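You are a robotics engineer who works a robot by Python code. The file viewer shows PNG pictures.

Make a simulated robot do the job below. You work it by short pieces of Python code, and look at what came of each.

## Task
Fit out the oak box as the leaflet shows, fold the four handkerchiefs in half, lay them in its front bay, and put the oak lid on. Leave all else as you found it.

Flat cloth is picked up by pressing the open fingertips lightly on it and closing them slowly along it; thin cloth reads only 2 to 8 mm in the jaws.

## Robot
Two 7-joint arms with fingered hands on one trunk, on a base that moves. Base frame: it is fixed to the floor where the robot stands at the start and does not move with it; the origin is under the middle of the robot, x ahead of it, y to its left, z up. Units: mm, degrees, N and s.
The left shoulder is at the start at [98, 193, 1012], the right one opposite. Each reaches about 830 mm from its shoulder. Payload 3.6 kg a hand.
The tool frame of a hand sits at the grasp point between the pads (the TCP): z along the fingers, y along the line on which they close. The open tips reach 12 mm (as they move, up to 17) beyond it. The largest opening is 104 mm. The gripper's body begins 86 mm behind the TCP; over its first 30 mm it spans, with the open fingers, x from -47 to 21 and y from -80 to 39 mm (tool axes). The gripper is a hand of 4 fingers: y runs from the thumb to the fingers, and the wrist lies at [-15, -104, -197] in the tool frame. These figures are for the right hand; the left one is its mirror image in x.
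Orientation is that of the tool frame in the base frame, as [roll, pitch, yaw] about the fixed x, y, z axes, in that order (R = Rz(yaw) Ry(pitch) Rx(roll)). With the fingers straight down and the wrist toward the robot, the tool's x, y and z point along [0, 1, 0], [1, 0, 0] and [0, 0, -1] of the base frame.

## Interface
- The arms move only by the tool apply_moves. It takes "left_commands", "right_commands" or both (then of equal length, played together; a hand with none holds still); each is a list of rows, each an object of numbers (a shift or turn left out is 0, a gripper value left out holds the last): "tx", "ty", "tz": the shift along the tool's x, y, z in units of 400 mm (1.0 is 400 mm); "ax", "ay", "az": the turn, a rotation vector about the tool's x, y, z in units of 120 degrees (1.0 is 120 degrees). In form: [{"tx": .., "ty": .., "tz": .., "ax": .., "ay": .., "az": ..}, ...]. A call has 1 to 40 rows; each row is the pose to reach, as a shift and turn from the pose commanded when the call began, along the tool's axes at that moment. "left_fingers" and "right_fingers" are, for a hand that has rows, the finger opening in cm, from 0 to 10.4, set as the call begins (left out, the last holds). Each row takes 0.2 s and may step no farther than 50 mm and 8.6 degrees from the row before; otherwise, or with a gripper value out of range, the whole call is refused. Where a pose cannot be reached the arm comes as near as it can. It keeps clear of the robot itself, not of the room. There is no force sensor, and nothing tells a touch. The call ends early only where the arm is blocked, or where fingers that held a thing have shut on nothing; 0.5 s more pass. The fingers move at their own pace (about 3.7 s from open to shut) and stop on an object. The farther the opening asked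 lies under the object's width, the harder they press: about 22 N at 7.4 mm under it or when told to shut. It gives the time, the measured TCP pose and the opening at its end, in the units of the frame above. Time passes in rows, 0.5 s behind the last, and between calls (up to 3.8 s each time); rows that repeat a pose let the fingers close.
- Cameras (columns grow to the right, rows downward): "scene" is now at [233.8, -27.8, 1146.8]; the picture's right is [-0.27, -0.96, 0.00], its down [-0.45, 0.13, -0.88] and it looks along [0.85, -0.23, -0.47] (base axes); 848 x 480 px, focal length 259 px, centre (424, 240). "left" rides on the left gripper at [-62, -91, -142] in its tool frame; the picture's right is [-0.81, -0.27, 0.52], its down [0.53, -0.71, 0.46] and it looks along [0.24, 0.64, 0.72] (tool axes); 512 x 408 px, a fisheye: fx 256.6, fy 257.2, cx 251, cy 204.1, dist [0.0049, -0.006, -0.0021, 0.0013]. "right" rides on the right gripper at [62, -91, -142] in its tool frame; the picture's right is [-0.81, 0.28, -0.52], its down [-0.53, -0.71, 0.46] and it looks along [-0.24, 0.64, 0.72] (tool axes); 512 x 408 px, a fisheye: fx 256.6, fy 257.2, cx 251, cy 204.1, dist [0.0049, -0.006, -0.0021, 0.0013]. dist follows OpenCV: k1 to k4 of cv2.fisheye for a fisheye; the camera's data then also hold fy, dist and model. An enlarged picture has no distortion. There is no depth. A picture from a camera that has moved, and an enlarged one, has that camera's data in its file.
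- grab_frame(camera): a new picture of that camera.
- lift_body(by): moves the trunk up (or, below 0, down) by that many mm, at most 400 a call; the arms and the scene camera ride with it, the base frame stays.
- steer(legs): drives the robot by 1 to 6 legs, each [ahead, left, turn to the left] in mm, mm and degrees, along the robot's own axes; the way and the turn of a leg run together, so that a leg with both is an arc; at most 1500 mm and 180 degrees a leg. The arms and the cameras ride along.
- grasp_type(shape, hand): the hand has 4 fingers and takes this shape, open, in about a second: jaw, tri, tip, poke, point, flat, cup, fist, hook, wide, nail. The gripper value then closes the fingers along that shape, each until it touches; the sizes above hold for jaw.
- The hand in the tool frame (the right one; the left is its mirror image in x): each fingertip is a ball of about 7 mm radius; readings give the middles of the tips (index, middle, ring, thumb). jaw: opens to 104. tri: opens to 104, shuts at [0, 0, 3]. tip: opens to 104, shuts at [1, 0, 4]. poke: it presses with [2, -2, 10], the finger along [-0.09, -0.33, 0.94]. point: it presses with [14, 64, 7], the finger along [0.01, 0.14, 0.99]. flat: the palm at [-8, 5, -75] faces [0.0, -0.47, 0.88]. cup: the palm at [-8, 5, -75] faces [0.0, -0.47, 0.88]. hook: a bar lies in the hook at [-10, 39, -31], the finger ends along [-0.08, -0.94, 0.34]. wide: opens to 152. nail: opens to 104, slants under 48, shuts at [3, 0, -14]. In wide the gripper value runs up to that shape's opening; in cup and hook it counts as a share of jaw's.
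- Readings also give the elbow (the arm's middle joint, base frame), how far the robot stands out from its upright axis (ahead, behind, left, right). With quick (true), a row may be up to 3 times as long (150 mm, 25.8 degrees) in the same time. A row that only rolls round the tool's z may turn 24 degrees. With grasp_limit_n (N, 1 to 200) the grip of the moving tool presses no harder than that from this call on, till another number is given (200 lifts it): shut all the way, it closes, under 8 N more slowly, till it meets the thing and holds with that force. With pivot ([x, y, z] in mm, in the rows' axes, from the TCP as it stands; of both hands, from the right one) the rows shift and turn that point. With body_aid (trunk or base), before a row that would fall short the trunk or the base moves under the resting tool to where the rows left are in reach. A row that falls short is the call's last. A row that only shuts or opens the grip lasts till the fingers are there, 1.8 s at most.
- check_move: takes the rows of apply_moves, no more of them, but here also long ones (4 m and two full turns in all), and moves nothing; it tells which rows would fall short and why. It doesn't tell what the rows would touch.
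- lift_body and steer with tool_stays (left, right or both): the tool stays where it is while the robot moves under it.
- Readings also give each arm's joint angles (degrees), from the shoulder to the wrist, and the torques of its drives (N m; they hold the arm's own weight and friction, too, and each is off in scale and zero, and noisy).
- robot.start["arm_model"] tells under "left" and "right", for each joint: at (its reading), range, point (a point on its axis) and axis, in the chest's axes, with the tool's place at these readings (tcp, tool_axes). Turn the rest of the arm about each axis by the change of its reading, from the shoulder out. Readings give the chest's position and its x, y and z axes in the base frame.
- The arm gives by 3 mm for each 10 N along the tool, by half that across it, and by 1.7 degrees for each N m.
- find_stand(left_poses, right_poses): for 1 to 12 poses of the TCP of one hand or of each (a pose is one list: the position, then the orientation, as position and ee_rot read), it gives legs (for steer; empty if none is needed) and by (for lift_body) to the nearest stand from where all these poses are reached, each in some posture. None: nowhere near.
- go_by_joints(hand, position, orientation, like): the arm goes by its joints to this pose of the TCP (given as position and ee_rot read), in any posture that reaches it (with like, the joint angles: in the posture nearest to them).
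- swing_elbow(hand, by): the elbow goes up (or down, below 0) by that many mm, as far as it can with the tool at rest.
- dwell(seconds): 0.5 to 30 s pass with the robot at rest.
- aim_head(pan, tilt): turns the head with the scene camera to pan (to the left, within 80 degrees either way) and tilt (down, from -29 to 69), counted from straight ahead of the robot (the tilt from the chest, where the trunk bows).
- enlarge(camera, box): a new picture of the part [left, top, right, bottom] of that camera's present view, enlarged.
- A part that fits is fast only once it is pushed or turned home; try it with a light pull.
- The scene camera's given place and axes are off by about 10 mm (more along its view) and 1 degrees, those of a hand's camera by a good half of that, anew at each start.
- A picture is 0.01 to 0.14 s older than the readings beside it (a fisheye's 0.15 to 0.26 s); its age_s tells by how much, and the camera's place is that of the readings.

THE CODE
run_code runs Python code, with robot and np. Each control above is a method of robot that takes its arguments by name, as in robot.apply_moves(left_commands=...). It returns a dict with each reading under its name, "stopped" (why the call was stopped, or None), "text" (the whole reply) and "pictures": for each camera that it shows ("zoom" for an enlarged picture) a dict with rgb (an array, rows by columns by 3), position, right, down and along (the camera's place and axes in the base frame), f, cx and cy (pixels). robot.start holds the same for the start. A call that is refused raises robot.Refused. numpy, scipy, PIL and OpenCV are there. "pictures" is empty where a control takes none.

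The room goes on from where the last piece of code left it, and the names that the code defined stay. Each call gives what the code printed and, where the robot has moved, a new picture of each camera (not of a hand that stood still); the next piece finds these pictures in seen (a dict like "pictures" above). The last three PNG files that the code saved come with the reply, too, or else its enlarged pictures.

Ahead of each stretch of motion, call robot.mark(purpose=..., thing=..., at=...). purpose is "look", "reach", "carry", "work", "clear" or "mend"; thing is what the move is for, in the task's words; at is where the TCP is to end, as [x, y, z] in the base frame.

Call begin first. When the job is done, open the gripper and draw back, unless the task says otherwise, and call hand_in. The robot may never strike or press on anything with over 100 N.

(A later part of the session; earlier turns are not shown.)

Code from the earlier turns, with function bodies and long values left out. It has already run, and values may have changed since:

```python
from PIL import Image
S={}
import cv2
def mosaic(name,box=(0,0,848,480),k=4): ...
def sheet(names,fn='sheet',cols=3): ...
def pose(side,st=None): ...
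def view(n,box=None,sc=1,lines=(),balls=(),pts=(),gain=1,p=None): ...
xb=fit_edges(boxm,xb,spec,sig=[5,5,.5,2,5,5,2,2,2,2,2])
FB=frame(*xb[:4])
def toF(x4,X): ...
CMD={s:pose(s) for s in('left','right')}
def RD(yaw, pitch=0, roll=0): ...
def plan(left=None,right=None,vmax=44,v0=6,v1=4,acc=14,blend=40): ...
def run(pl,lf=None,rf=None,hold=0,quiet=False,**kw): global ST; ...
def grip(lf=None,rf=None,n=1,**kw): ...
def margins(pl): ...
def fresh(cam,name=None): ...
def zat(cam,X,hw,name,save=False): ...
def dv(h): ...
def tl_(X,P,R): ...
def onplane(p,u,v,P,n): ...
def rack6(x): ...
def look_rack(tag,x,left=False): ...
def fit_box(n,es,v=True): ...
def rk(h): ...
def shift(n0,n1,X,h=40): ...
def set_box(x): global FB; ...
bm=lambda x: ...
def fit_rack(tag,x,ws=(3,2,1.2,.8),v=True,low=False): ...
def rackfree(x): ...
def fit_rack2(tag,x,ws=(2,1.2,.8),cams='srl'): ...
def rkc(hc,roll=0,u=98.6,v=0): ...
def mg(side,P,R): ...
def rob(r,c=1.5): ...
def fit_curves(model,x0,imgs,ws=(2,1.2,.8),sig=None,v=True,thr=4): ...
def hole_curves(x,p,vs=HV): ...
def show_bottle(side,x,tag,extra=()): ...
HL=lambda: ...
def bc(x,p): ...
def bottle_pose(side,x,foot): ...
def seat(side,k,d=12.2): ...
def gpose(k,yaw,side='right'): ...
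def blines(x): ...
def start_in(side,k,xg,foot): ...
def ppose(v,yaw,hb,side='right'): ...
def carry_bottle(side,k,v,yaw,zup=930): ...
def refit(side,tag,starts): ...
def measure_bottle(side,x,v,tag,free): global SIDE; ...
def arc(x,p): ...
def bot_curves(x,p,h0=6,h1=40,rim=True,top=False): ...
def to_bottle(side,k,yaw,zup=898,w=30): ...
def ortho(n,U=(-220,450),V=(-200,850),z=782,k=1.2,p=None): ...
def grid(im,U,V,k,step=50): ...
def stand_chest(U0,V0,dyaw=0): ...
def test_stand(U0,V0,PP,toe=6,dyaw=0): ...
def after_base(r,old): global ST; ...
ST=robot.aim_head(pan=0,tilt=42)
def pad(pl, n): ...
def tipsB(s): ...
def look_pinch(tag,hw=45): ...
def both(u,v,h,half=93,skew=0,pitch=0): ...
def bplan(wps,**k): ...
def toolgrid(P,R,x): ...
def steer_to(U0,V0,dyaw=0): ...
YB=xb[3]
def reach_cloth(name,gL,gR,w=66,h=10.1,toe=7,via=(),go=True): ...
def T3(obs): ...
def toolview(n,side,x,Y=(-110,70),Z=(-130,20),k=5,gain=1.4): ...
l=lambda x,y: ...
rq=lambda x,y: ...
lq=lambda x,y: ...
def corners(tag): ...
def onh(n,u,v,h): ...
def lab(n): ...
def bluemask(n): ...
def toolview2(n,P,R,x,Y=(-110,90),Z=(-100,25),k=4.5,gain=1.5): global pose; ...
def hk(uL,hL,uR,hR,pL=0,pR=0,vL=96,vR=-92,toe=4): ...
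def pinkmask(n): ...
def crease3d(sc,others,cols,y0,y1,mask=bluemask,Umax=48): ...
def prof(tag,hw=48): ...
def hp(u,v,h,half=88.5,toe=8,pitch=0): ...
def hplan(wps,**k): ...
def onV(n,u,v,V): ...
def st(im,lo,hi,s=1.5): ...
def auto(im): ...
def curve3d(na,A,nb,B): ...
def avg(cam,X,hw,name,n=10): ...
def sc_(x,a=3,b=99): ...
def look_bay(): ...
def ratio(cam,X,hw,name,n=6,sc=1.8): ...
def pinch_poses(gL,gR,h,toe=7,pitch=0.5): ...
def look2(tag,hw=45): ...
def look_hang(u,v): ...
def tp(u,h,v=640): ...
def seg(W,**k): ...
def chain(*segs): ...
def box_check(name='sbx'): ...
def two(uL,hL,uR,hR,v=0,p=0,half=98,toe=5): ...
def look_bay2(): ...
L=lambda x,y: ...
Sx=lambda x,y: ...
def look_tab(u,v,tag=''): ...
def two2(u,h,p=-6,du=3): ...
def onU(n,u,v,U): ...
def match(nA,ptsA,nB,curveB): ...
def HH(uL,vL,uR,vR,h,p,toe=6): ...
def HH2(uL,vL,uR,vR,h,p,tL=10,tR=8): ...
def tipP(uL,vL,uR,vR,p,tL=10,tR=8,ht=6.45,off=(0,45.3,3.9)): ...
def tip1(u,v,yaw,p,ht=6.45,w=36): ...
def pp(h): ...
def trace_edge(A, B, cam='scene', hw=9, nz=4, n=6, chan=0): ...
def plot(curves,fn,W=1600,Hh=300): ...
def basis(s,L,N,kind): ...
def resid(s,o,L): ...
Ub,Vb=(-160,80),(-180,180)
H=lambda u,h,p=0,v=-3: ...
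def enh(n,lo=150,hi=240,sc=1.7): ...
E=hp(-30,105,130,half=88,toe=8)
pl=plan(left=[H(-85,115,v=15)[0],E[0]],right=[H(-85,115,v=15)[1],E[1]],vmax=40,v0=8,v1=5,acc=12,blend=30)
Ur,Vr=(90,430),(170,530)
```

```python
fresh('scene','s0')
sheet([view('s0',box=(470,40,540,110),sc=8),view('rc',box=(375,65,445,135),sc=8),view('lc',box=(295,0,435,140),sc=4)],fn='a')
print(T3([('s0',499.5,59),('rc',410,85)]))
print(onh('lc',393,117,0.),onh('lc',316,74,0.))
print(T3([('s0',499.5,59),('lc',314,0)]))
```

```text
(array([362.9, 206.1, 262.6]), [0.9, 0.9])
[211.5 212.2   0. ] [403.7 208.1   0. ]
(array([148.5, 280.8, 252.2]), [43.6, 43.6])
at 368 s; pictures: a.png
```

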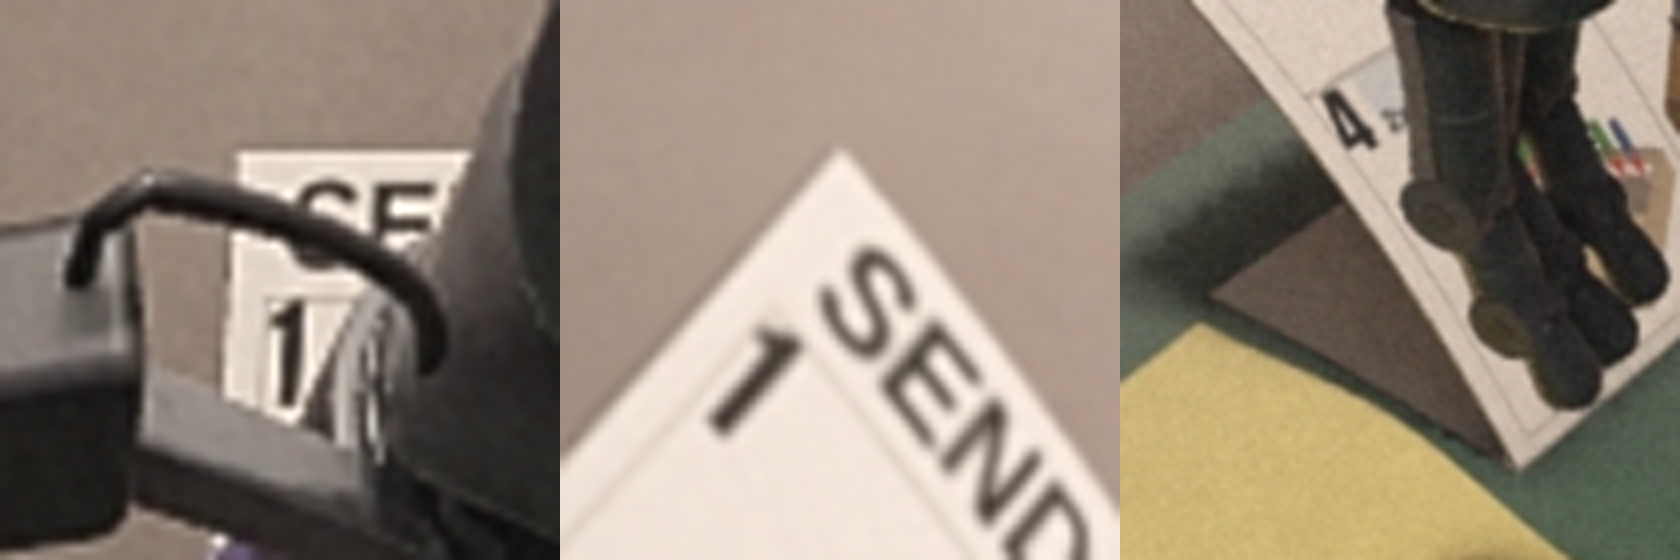

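```python
gL,gR=(274.6,444),(268,271.5)
dy=-np.degrees(np.arctan2(gL[0]-gR[0],gL[1]-gR[1]));print(dy)
def pp(h,du=0):return (FB(gL[0]+du,gL[1],h),RD(YB+dy-7,0.5)),(FB(gR[0]+du,gR[1],h),RD(YB+dy+8,0.15))
W=[pp(105,-110),pp(48),pp(9.7)]
pl=seg(W,vmax=36,v1=2.5,acc=9,blend=30);margins(pl);print(len(pl['left']))
robot.mark(purpose="reach", thing="yellow handkerchief", at=W[-1][1][0].tolist())
run(pl)
for s in('left','right'):print(tipsB(s).round(1).tolist())
prof('y0');fresh('right','rc')
mosaic('m0',box=(212,120,636,360))
sheet([grid(ortho('m0',U=Ur,V=Vr,z=783,k=2.5),Ur,Vr,2.5),grid(ortho('rc',U=Ur,V=Vr,z=783,k=2.5),Ur,Vr,2.5)],cols=2,fn='c')
```

```text
-2.1911175755890273
left [25, 26, 28, 30, 33, 35, 37, 39, 40, 41, 42] [128.  23. -98.  62.  72. -52.  39.]
right [30, 31, 34, 37, 41, 40, 36, 34, 34, 35, 35] [ 121.   21.  -84.   64. -121.   62. -137.]
11
left t 370.7 pos [836.2 883.4 792.5] err [-0.02  0.06  1.4 ] rot [179.6, -0.1, 89.6] w 35.0 q [128.4, 22.6, -97.9, 62.1, 72.0, -52.7, 38.7]
right t 370.7 pos [855.7 711.8 791.8] err [-0.35 -0.06  0.7 ] rot [179.7, 0.3, 104.6] w 36.4 q [121.3, 20.7, -83.9, 63.9, -121.2, 62.3, -137.2]
[[298.4, 434.5, 7.0], [300.8, 450.1, 7.5], [304.1, 467.6, 10.7], [249.2, 448.5, 8.2]]
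[[292.1, 279.9, 7.0], [293.8, 263.1, 6.8], [295.0, 247.2, 10.7], [242.3, 269.0, 6.6]]
at 371 s; pictures: scene, right, left, a.png, c.png
```

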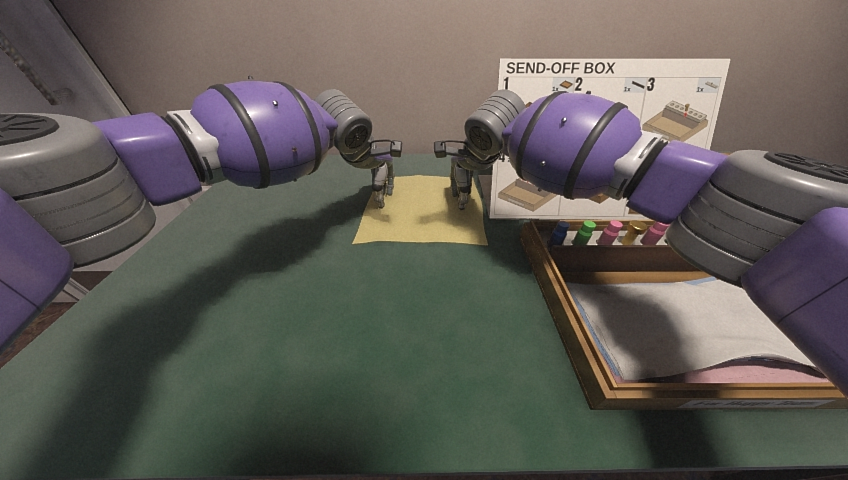

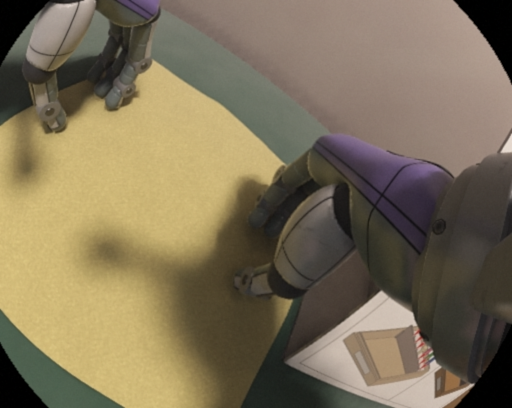

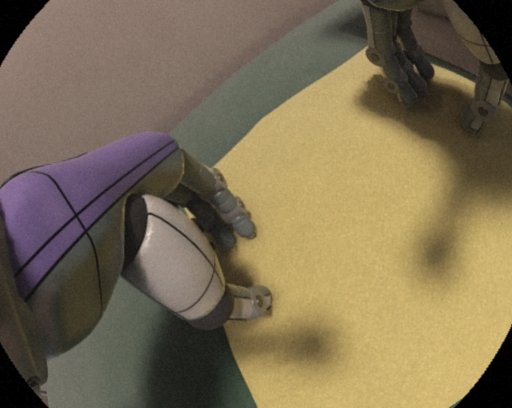

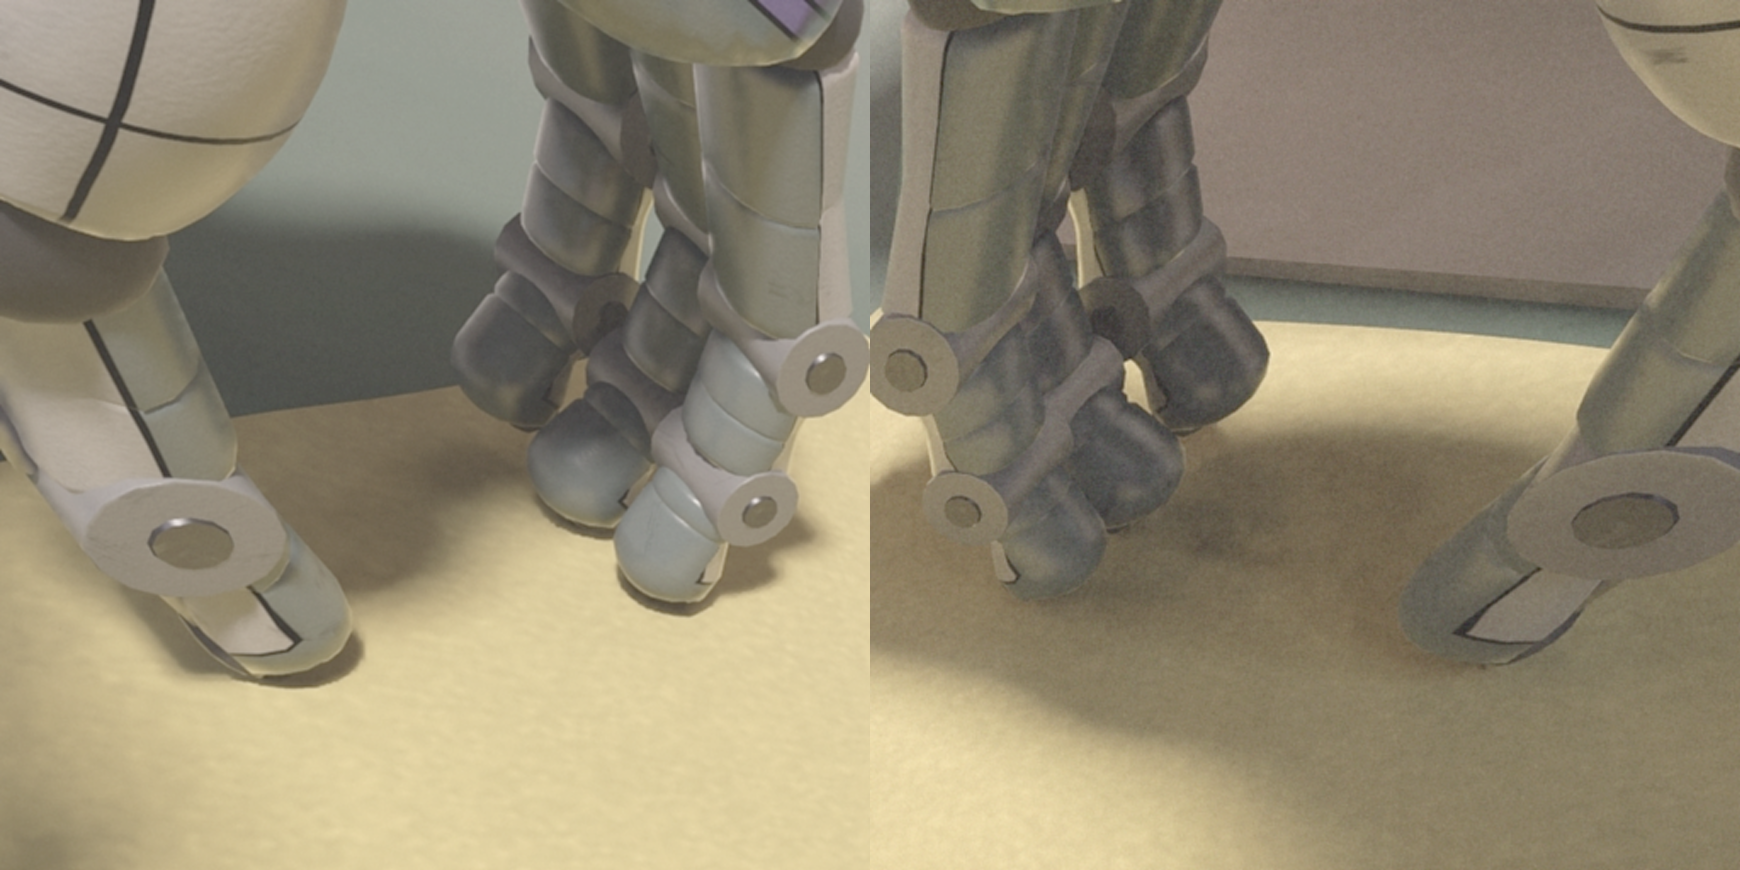

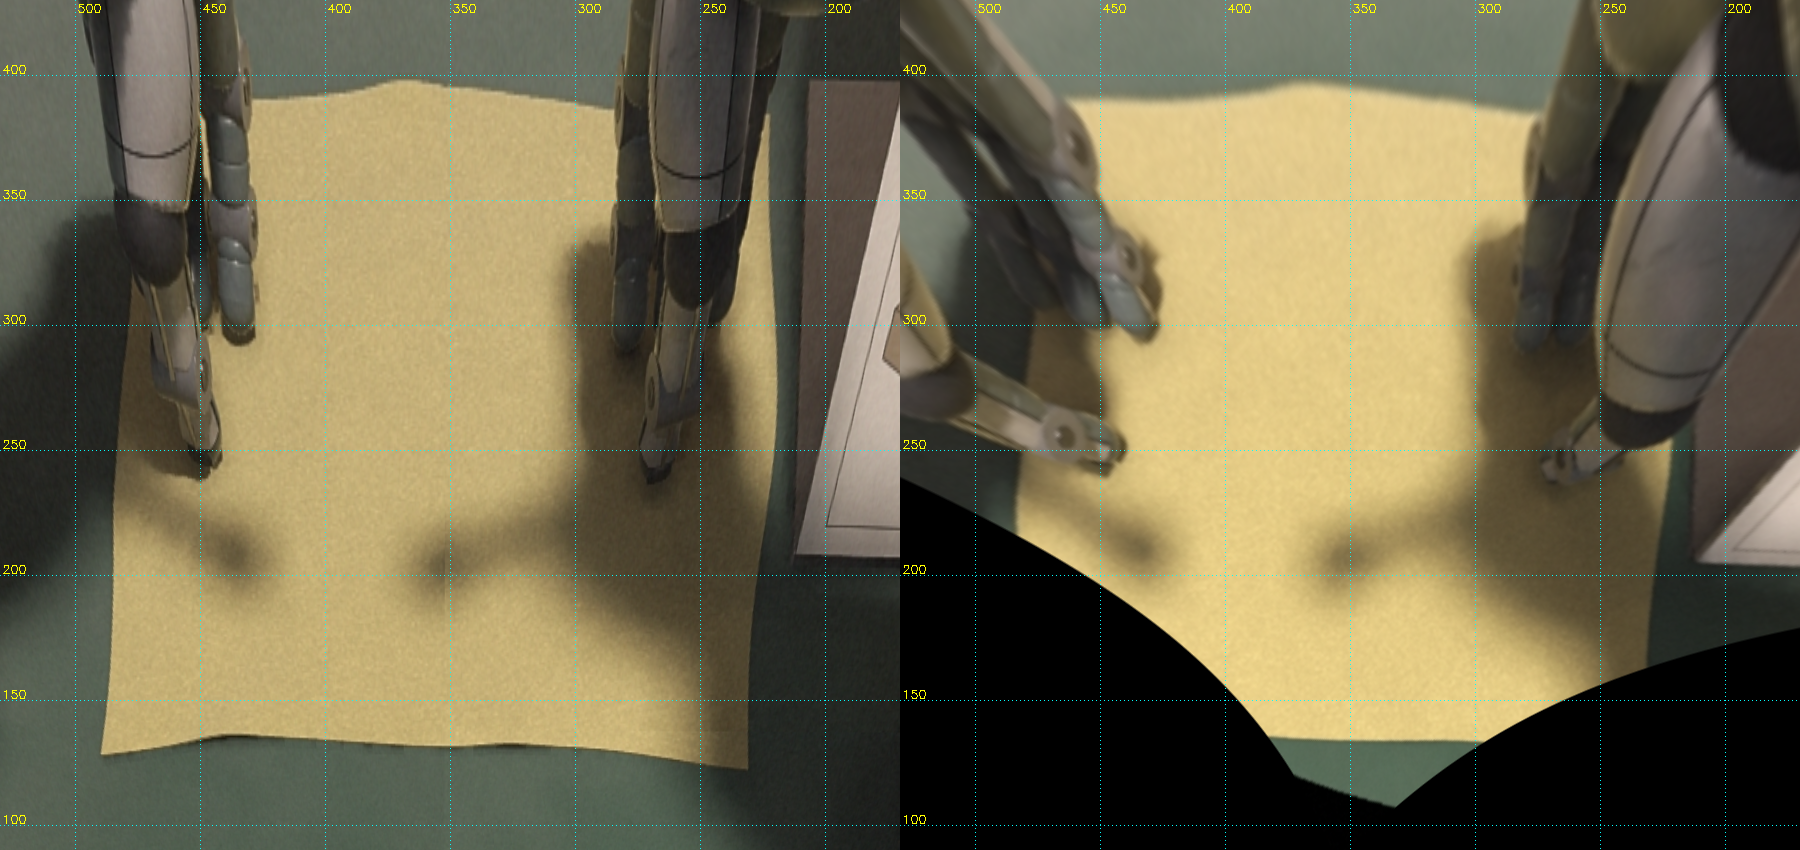

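```python
robot.mark(purpose="work", thing="yellow handkerchief", at=CMD['right'][0].tolist())
grip(0,0,n=1,grasp_limit_n=6)
for s in('left','right'):print(tipsB(s).round(1).tolist())
prof('y1');fresh('right','rc')
mosaic('m0',box=(212,120,636,360))
sheet([grid(ortho('m0',U=Ur,V=Vr,z=783,k=2.5),Ur,Vr,2.5),grid(ortho('rc',U=Ur,V=Vr,z=783,k=2.5),Ur,Vr,2.5)],cols=2,fn='c')
```

```text
left t 372.9 pos [836.  882.5 794.7] err [-0.22 -0.84  3.6 ] rot [179.4, 0.0, 89.6] w 0.0 q [128.6, 22.7, -97.8, 62.2, 72.0, -52.7, 38.7]
right t 372.9 pos [855.7 712.2 793.7] err [-0.35  0.34  2.6 ] rot [179.7, 0.2, 104.6] w 0.0 q [121.4, 20.6, -83.8, 63.8, -121.1, 62.3, -137.3]
[[278.2, 436.0, 7.9], [278.4, 453.8, 9.2], [278.8, 470.5, 12.3], [266.4, 443.6, 10.2]]
[[272.0, 279.2, 7.0], [270.1, 261.1, 8.0], [269.9, 244.9, 12.2], [258.2, 270.4, 8.5]]
at 373 s; pictures: scene, right, left, a.png, c.png
```

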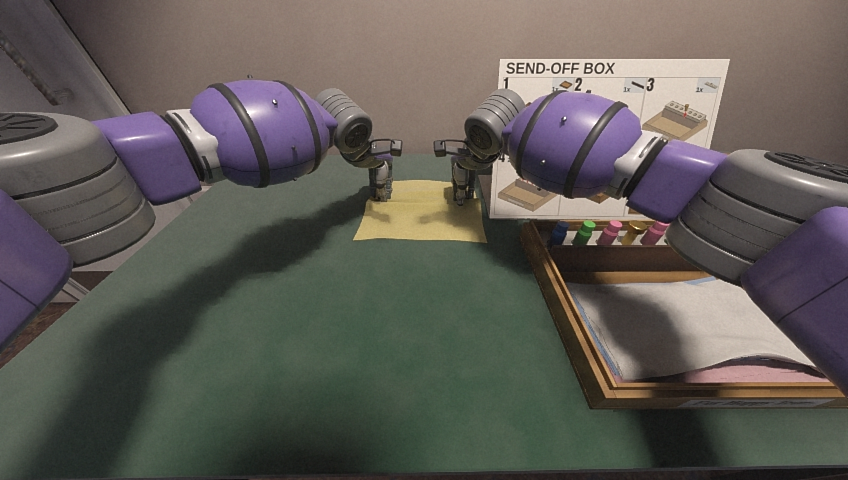

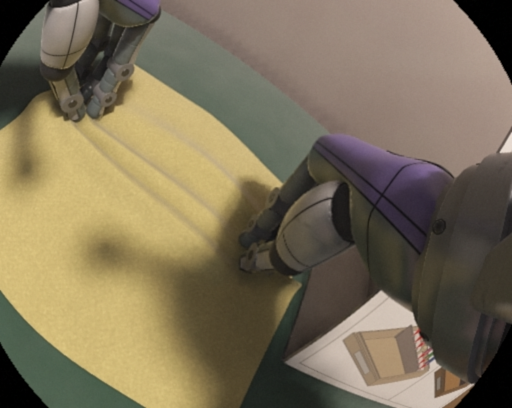

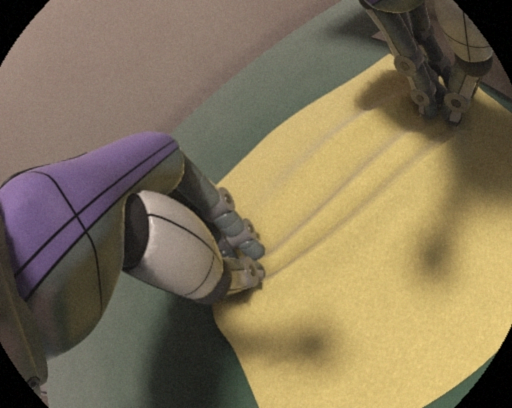

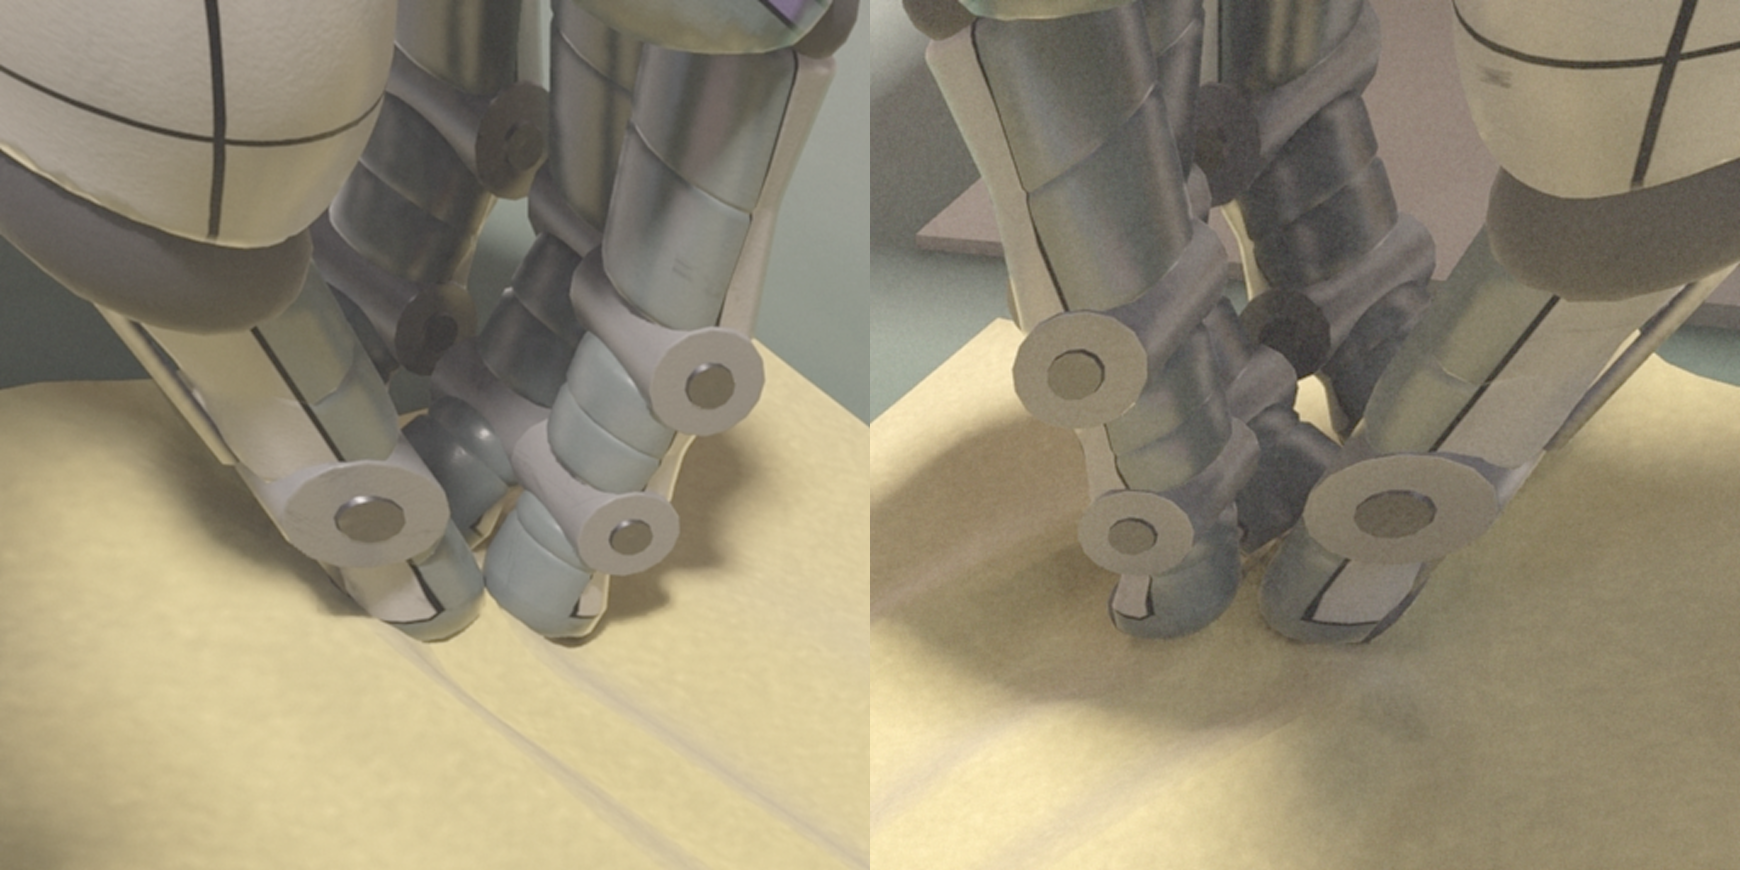

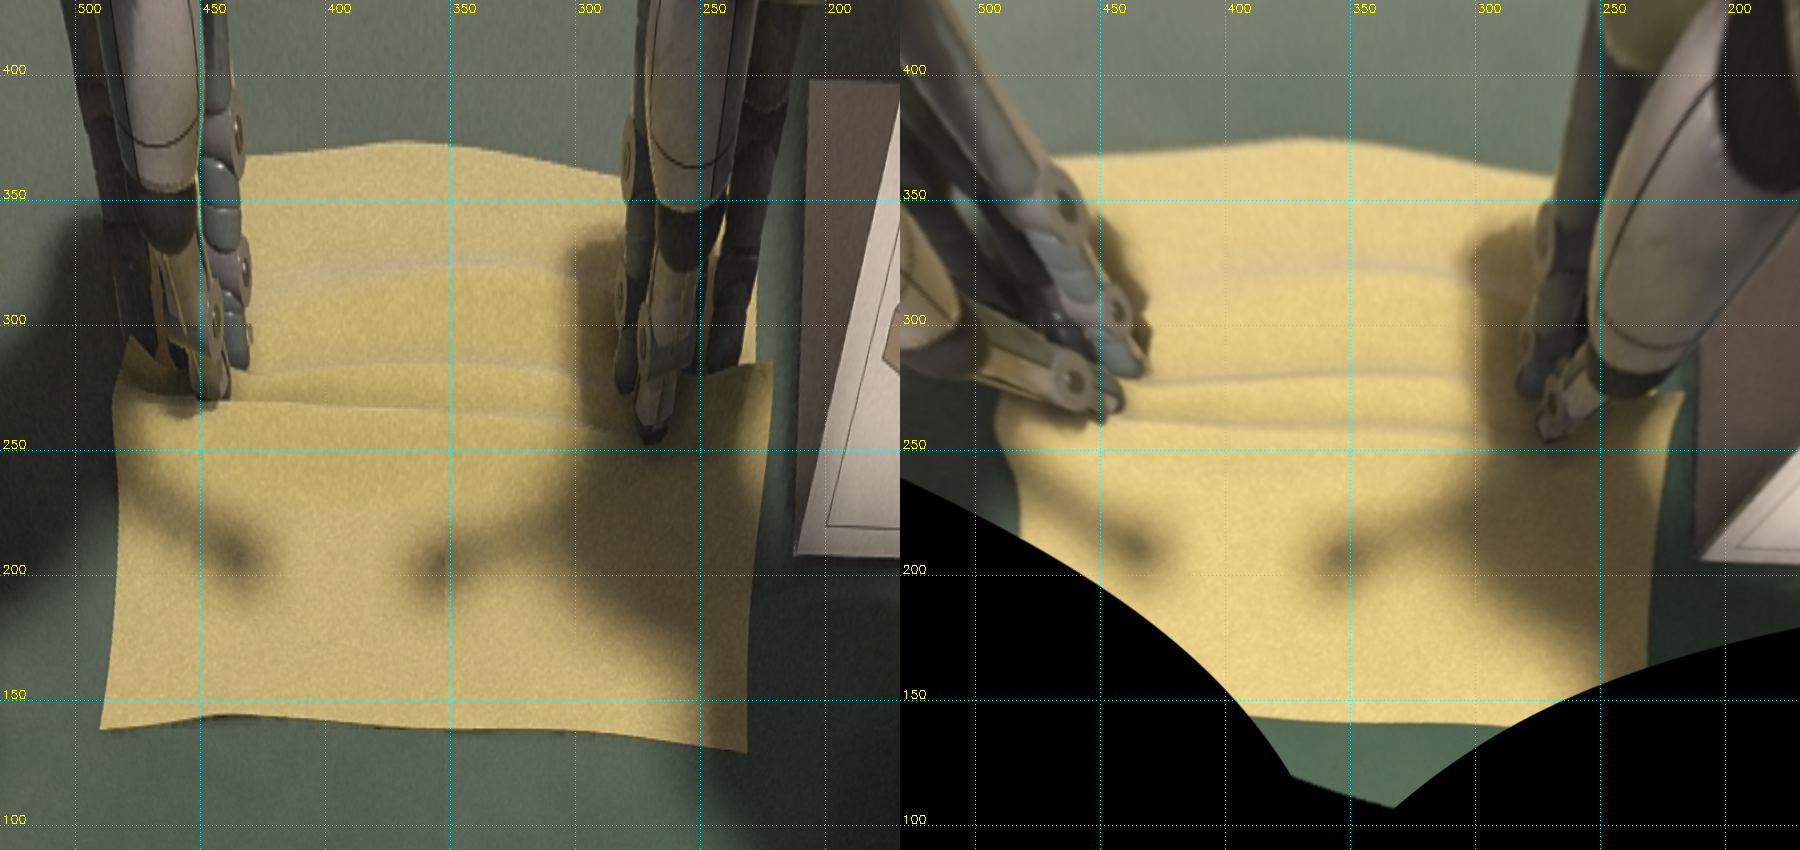

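```python
(PL,RL),(PR,RR)=CMD['left'],CMD['right']
pl=plan(left=[(PL+[0,0,30],RL)],right=[(PR+[0,0,30],RR)],vmax=9,v0=3,v1=5,acc=3,blend=10)
robot.mark(purpose="carry", thing="yellow handkerchief", at=(PR+[0,0,30]).tolist())
run(pl)
prof('y2');zat('scene',FB(260,357,20),100,'sc');Image.fromarray(view('sc',sc=2)).save('b.png')
```

```text
left t 374.3 pos [836.1 883.2 821.1] err [-0.12 -0.14  0.  ] rot [179.6, -0.1, 89.7] w 0.0 q [130.7, 22.8, -96.2, 62.4, 73.4, -55.8, 37.3]
right t 374.3 pos [855.8 712.2 820.8] err [-0.25  0.34 -0.3 ] rot [179.8, 0.2, 104.6] w 0.0 q [123.9, 20.7, -82.9, 64.1, -119.4, 65.0, -138.3]
at 375 s; pictures: scene, right, left, a.png, b.png
```

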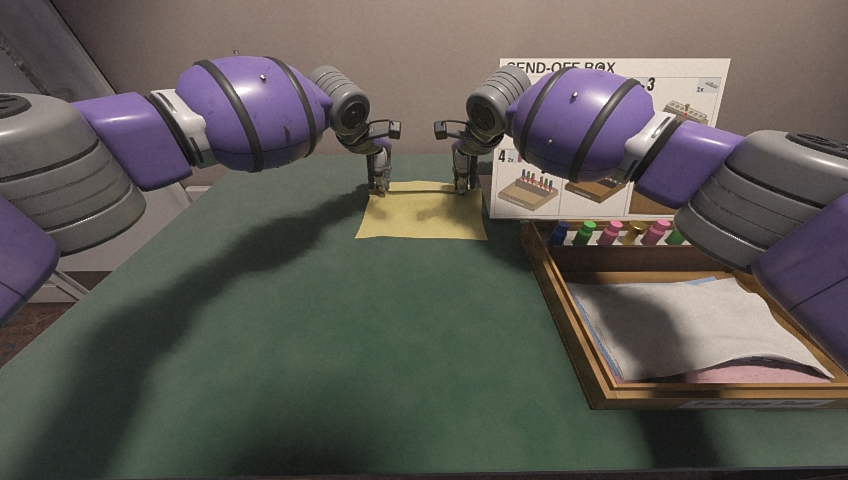

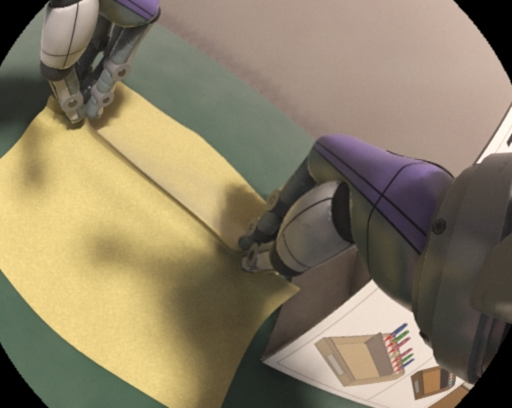

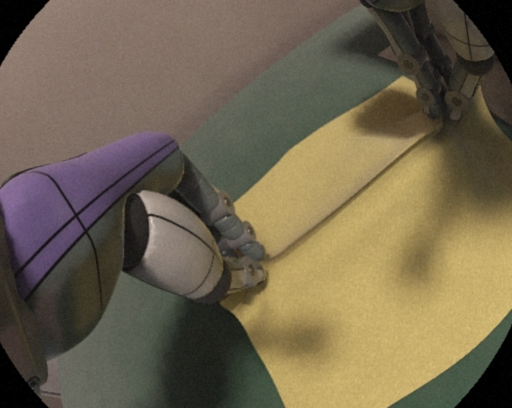

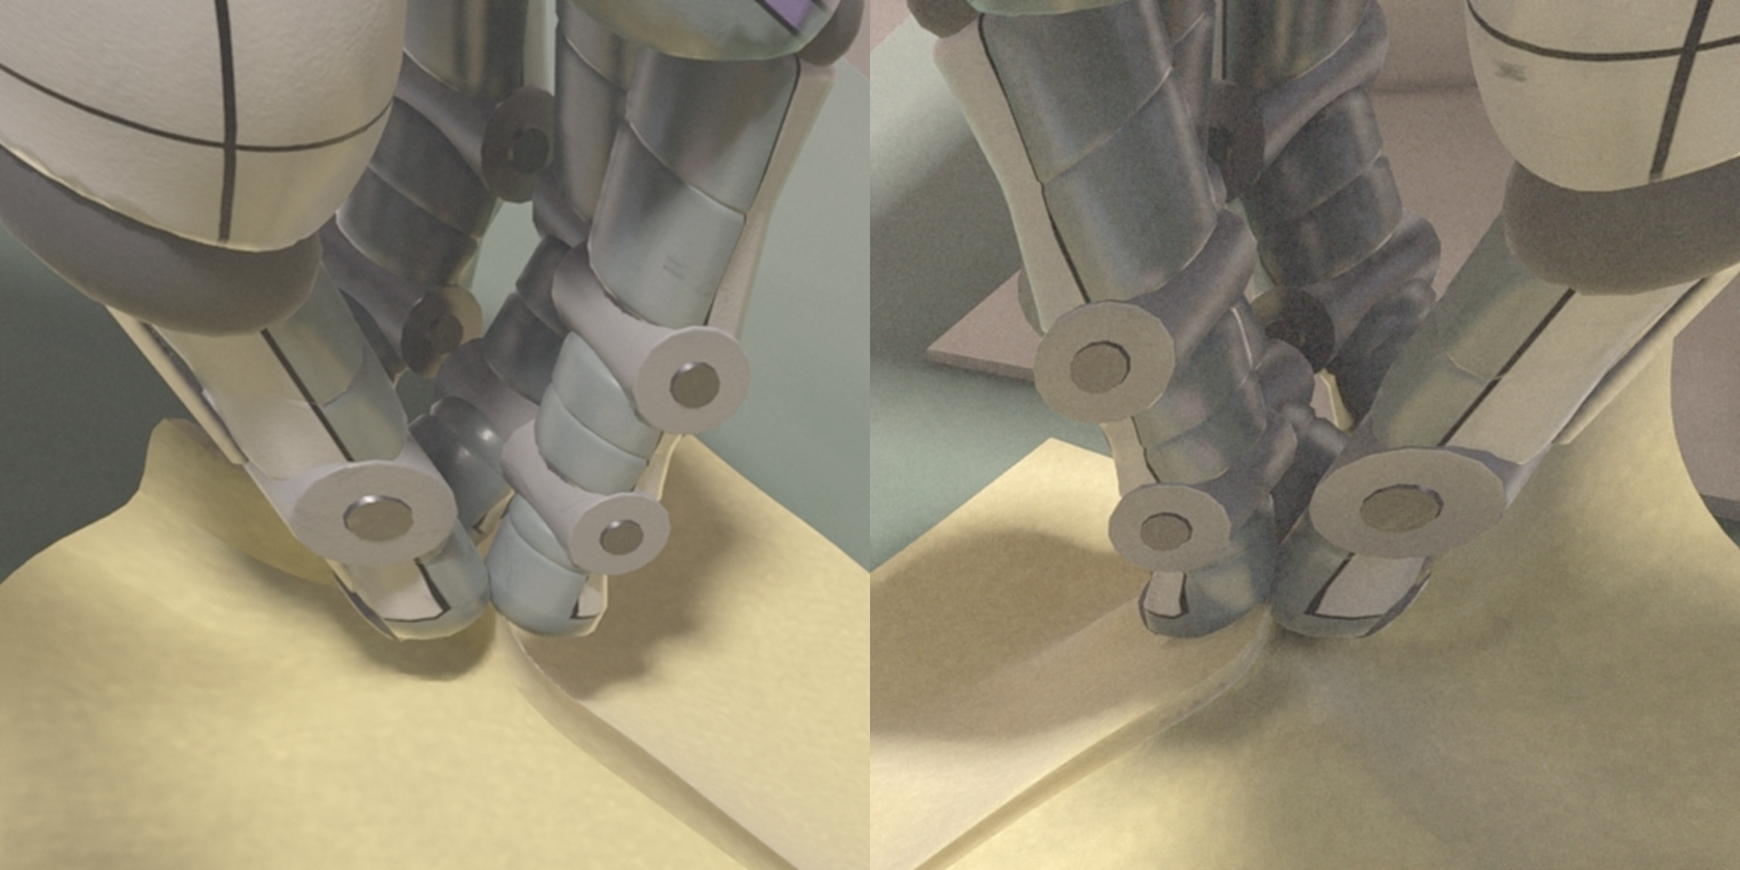

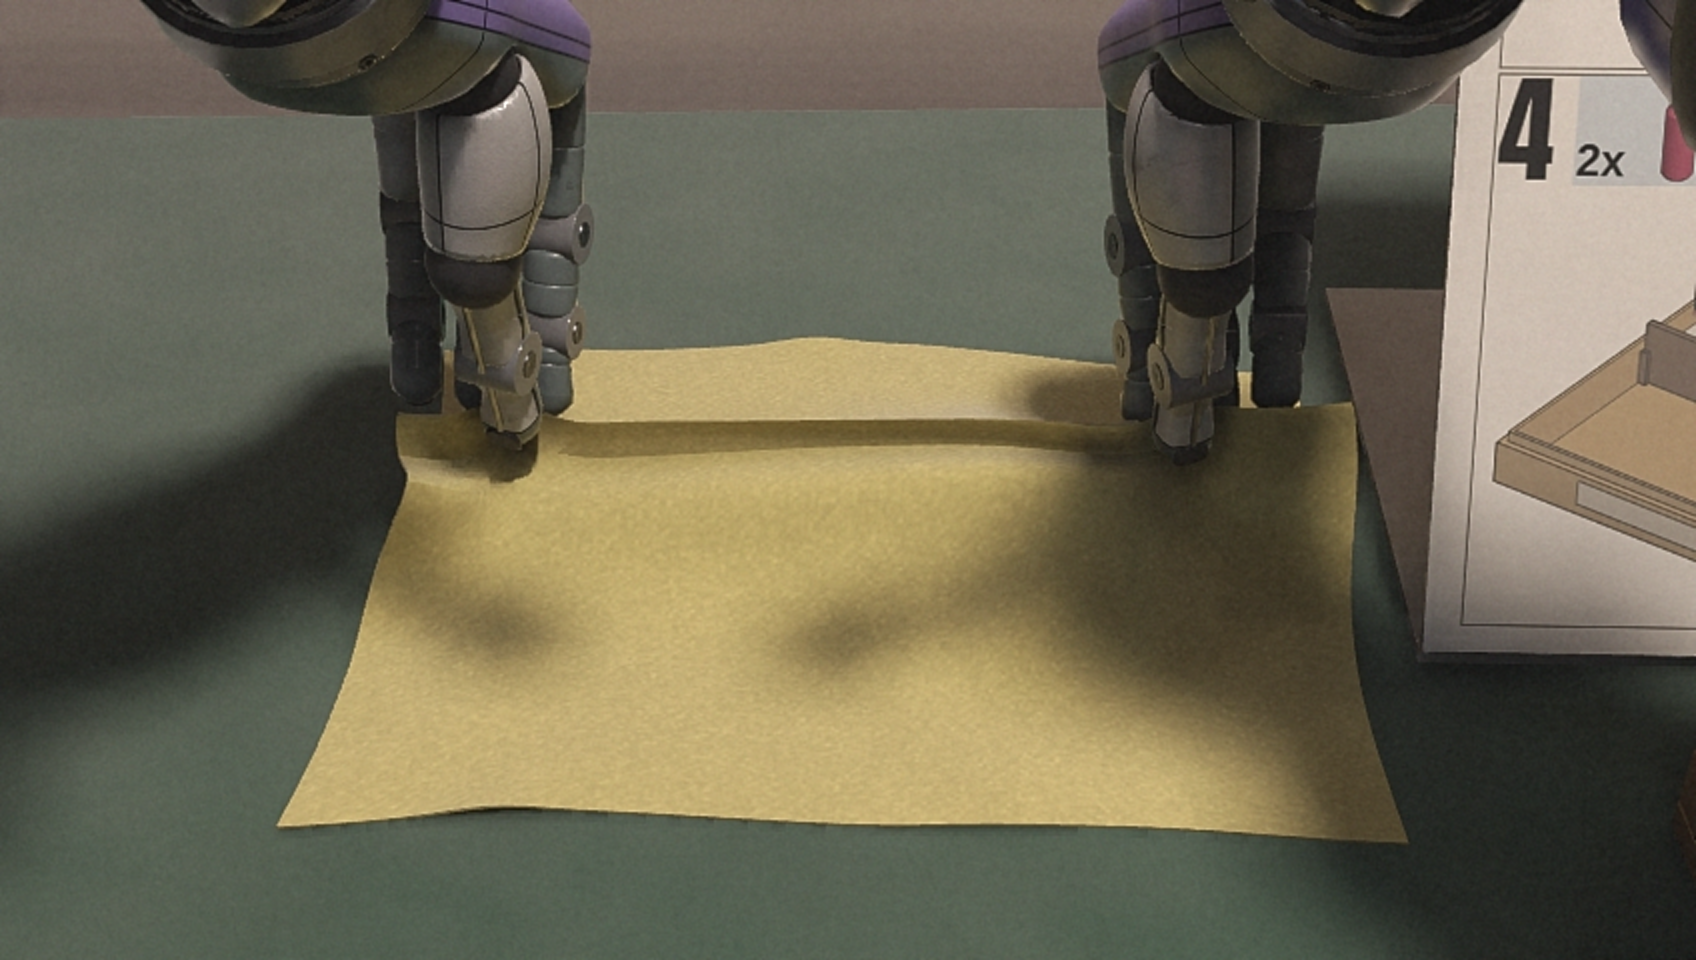

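```python
(PL,RL),(PR,RR)=CMD['left'],CMD['right']
E=hp(160,368,232,half=86.6,toe=7.5)
M=hp(255,364,135,half=86.5,toe=7.5)
pl=plan(left=[(PL+[0,0,35],RL),M[0],E[0]],right=[(PR+[0,0,35],RR),M[1],E[1]],vmax=20,v0=4,v1=4,acc=3.5,blend=40);margins(pl)
robot.mark(purpose="carry", thing="yellow handkerchief", at=E[1][0].tolist())
run(pl)
look_hang(160,368)
```

```text
left [39, 38, 37, 36, 34, 32, 30, 29, 27, 25, 24, 22, 21, 20, 19, 19, 18] [152.  35. -90.  88.  83. -79.  47.]
right [33, 33, 32, 32, 31, 31, 31, 32, 33, 34, 33, 31, 29, 28, 27, 26, 26] [ 142.   28.  -75.   86. -107.   89. -131.]
left t 378.4 pos [ 721.3  876.  1013.5] err [-0.04 -0.3   0.1 ] rot [-179.9, 0.1, 91.2] w 0.0 q [151.9, 35.0, -89.9, 87.9, 83.3, -79.2, 46.9]
right t 378.4 pos [ 747.9  705.3 1013.8] err [0.09 0.16 0.4 ] rot [-179.9, 0.0, 106.4] w 0.0 q [141.9, 28.0, -74.8, 85.8, -106.9, 89.2, -131.3]
at 380 s; pictures: scene, right, left, a.png, b.png
```

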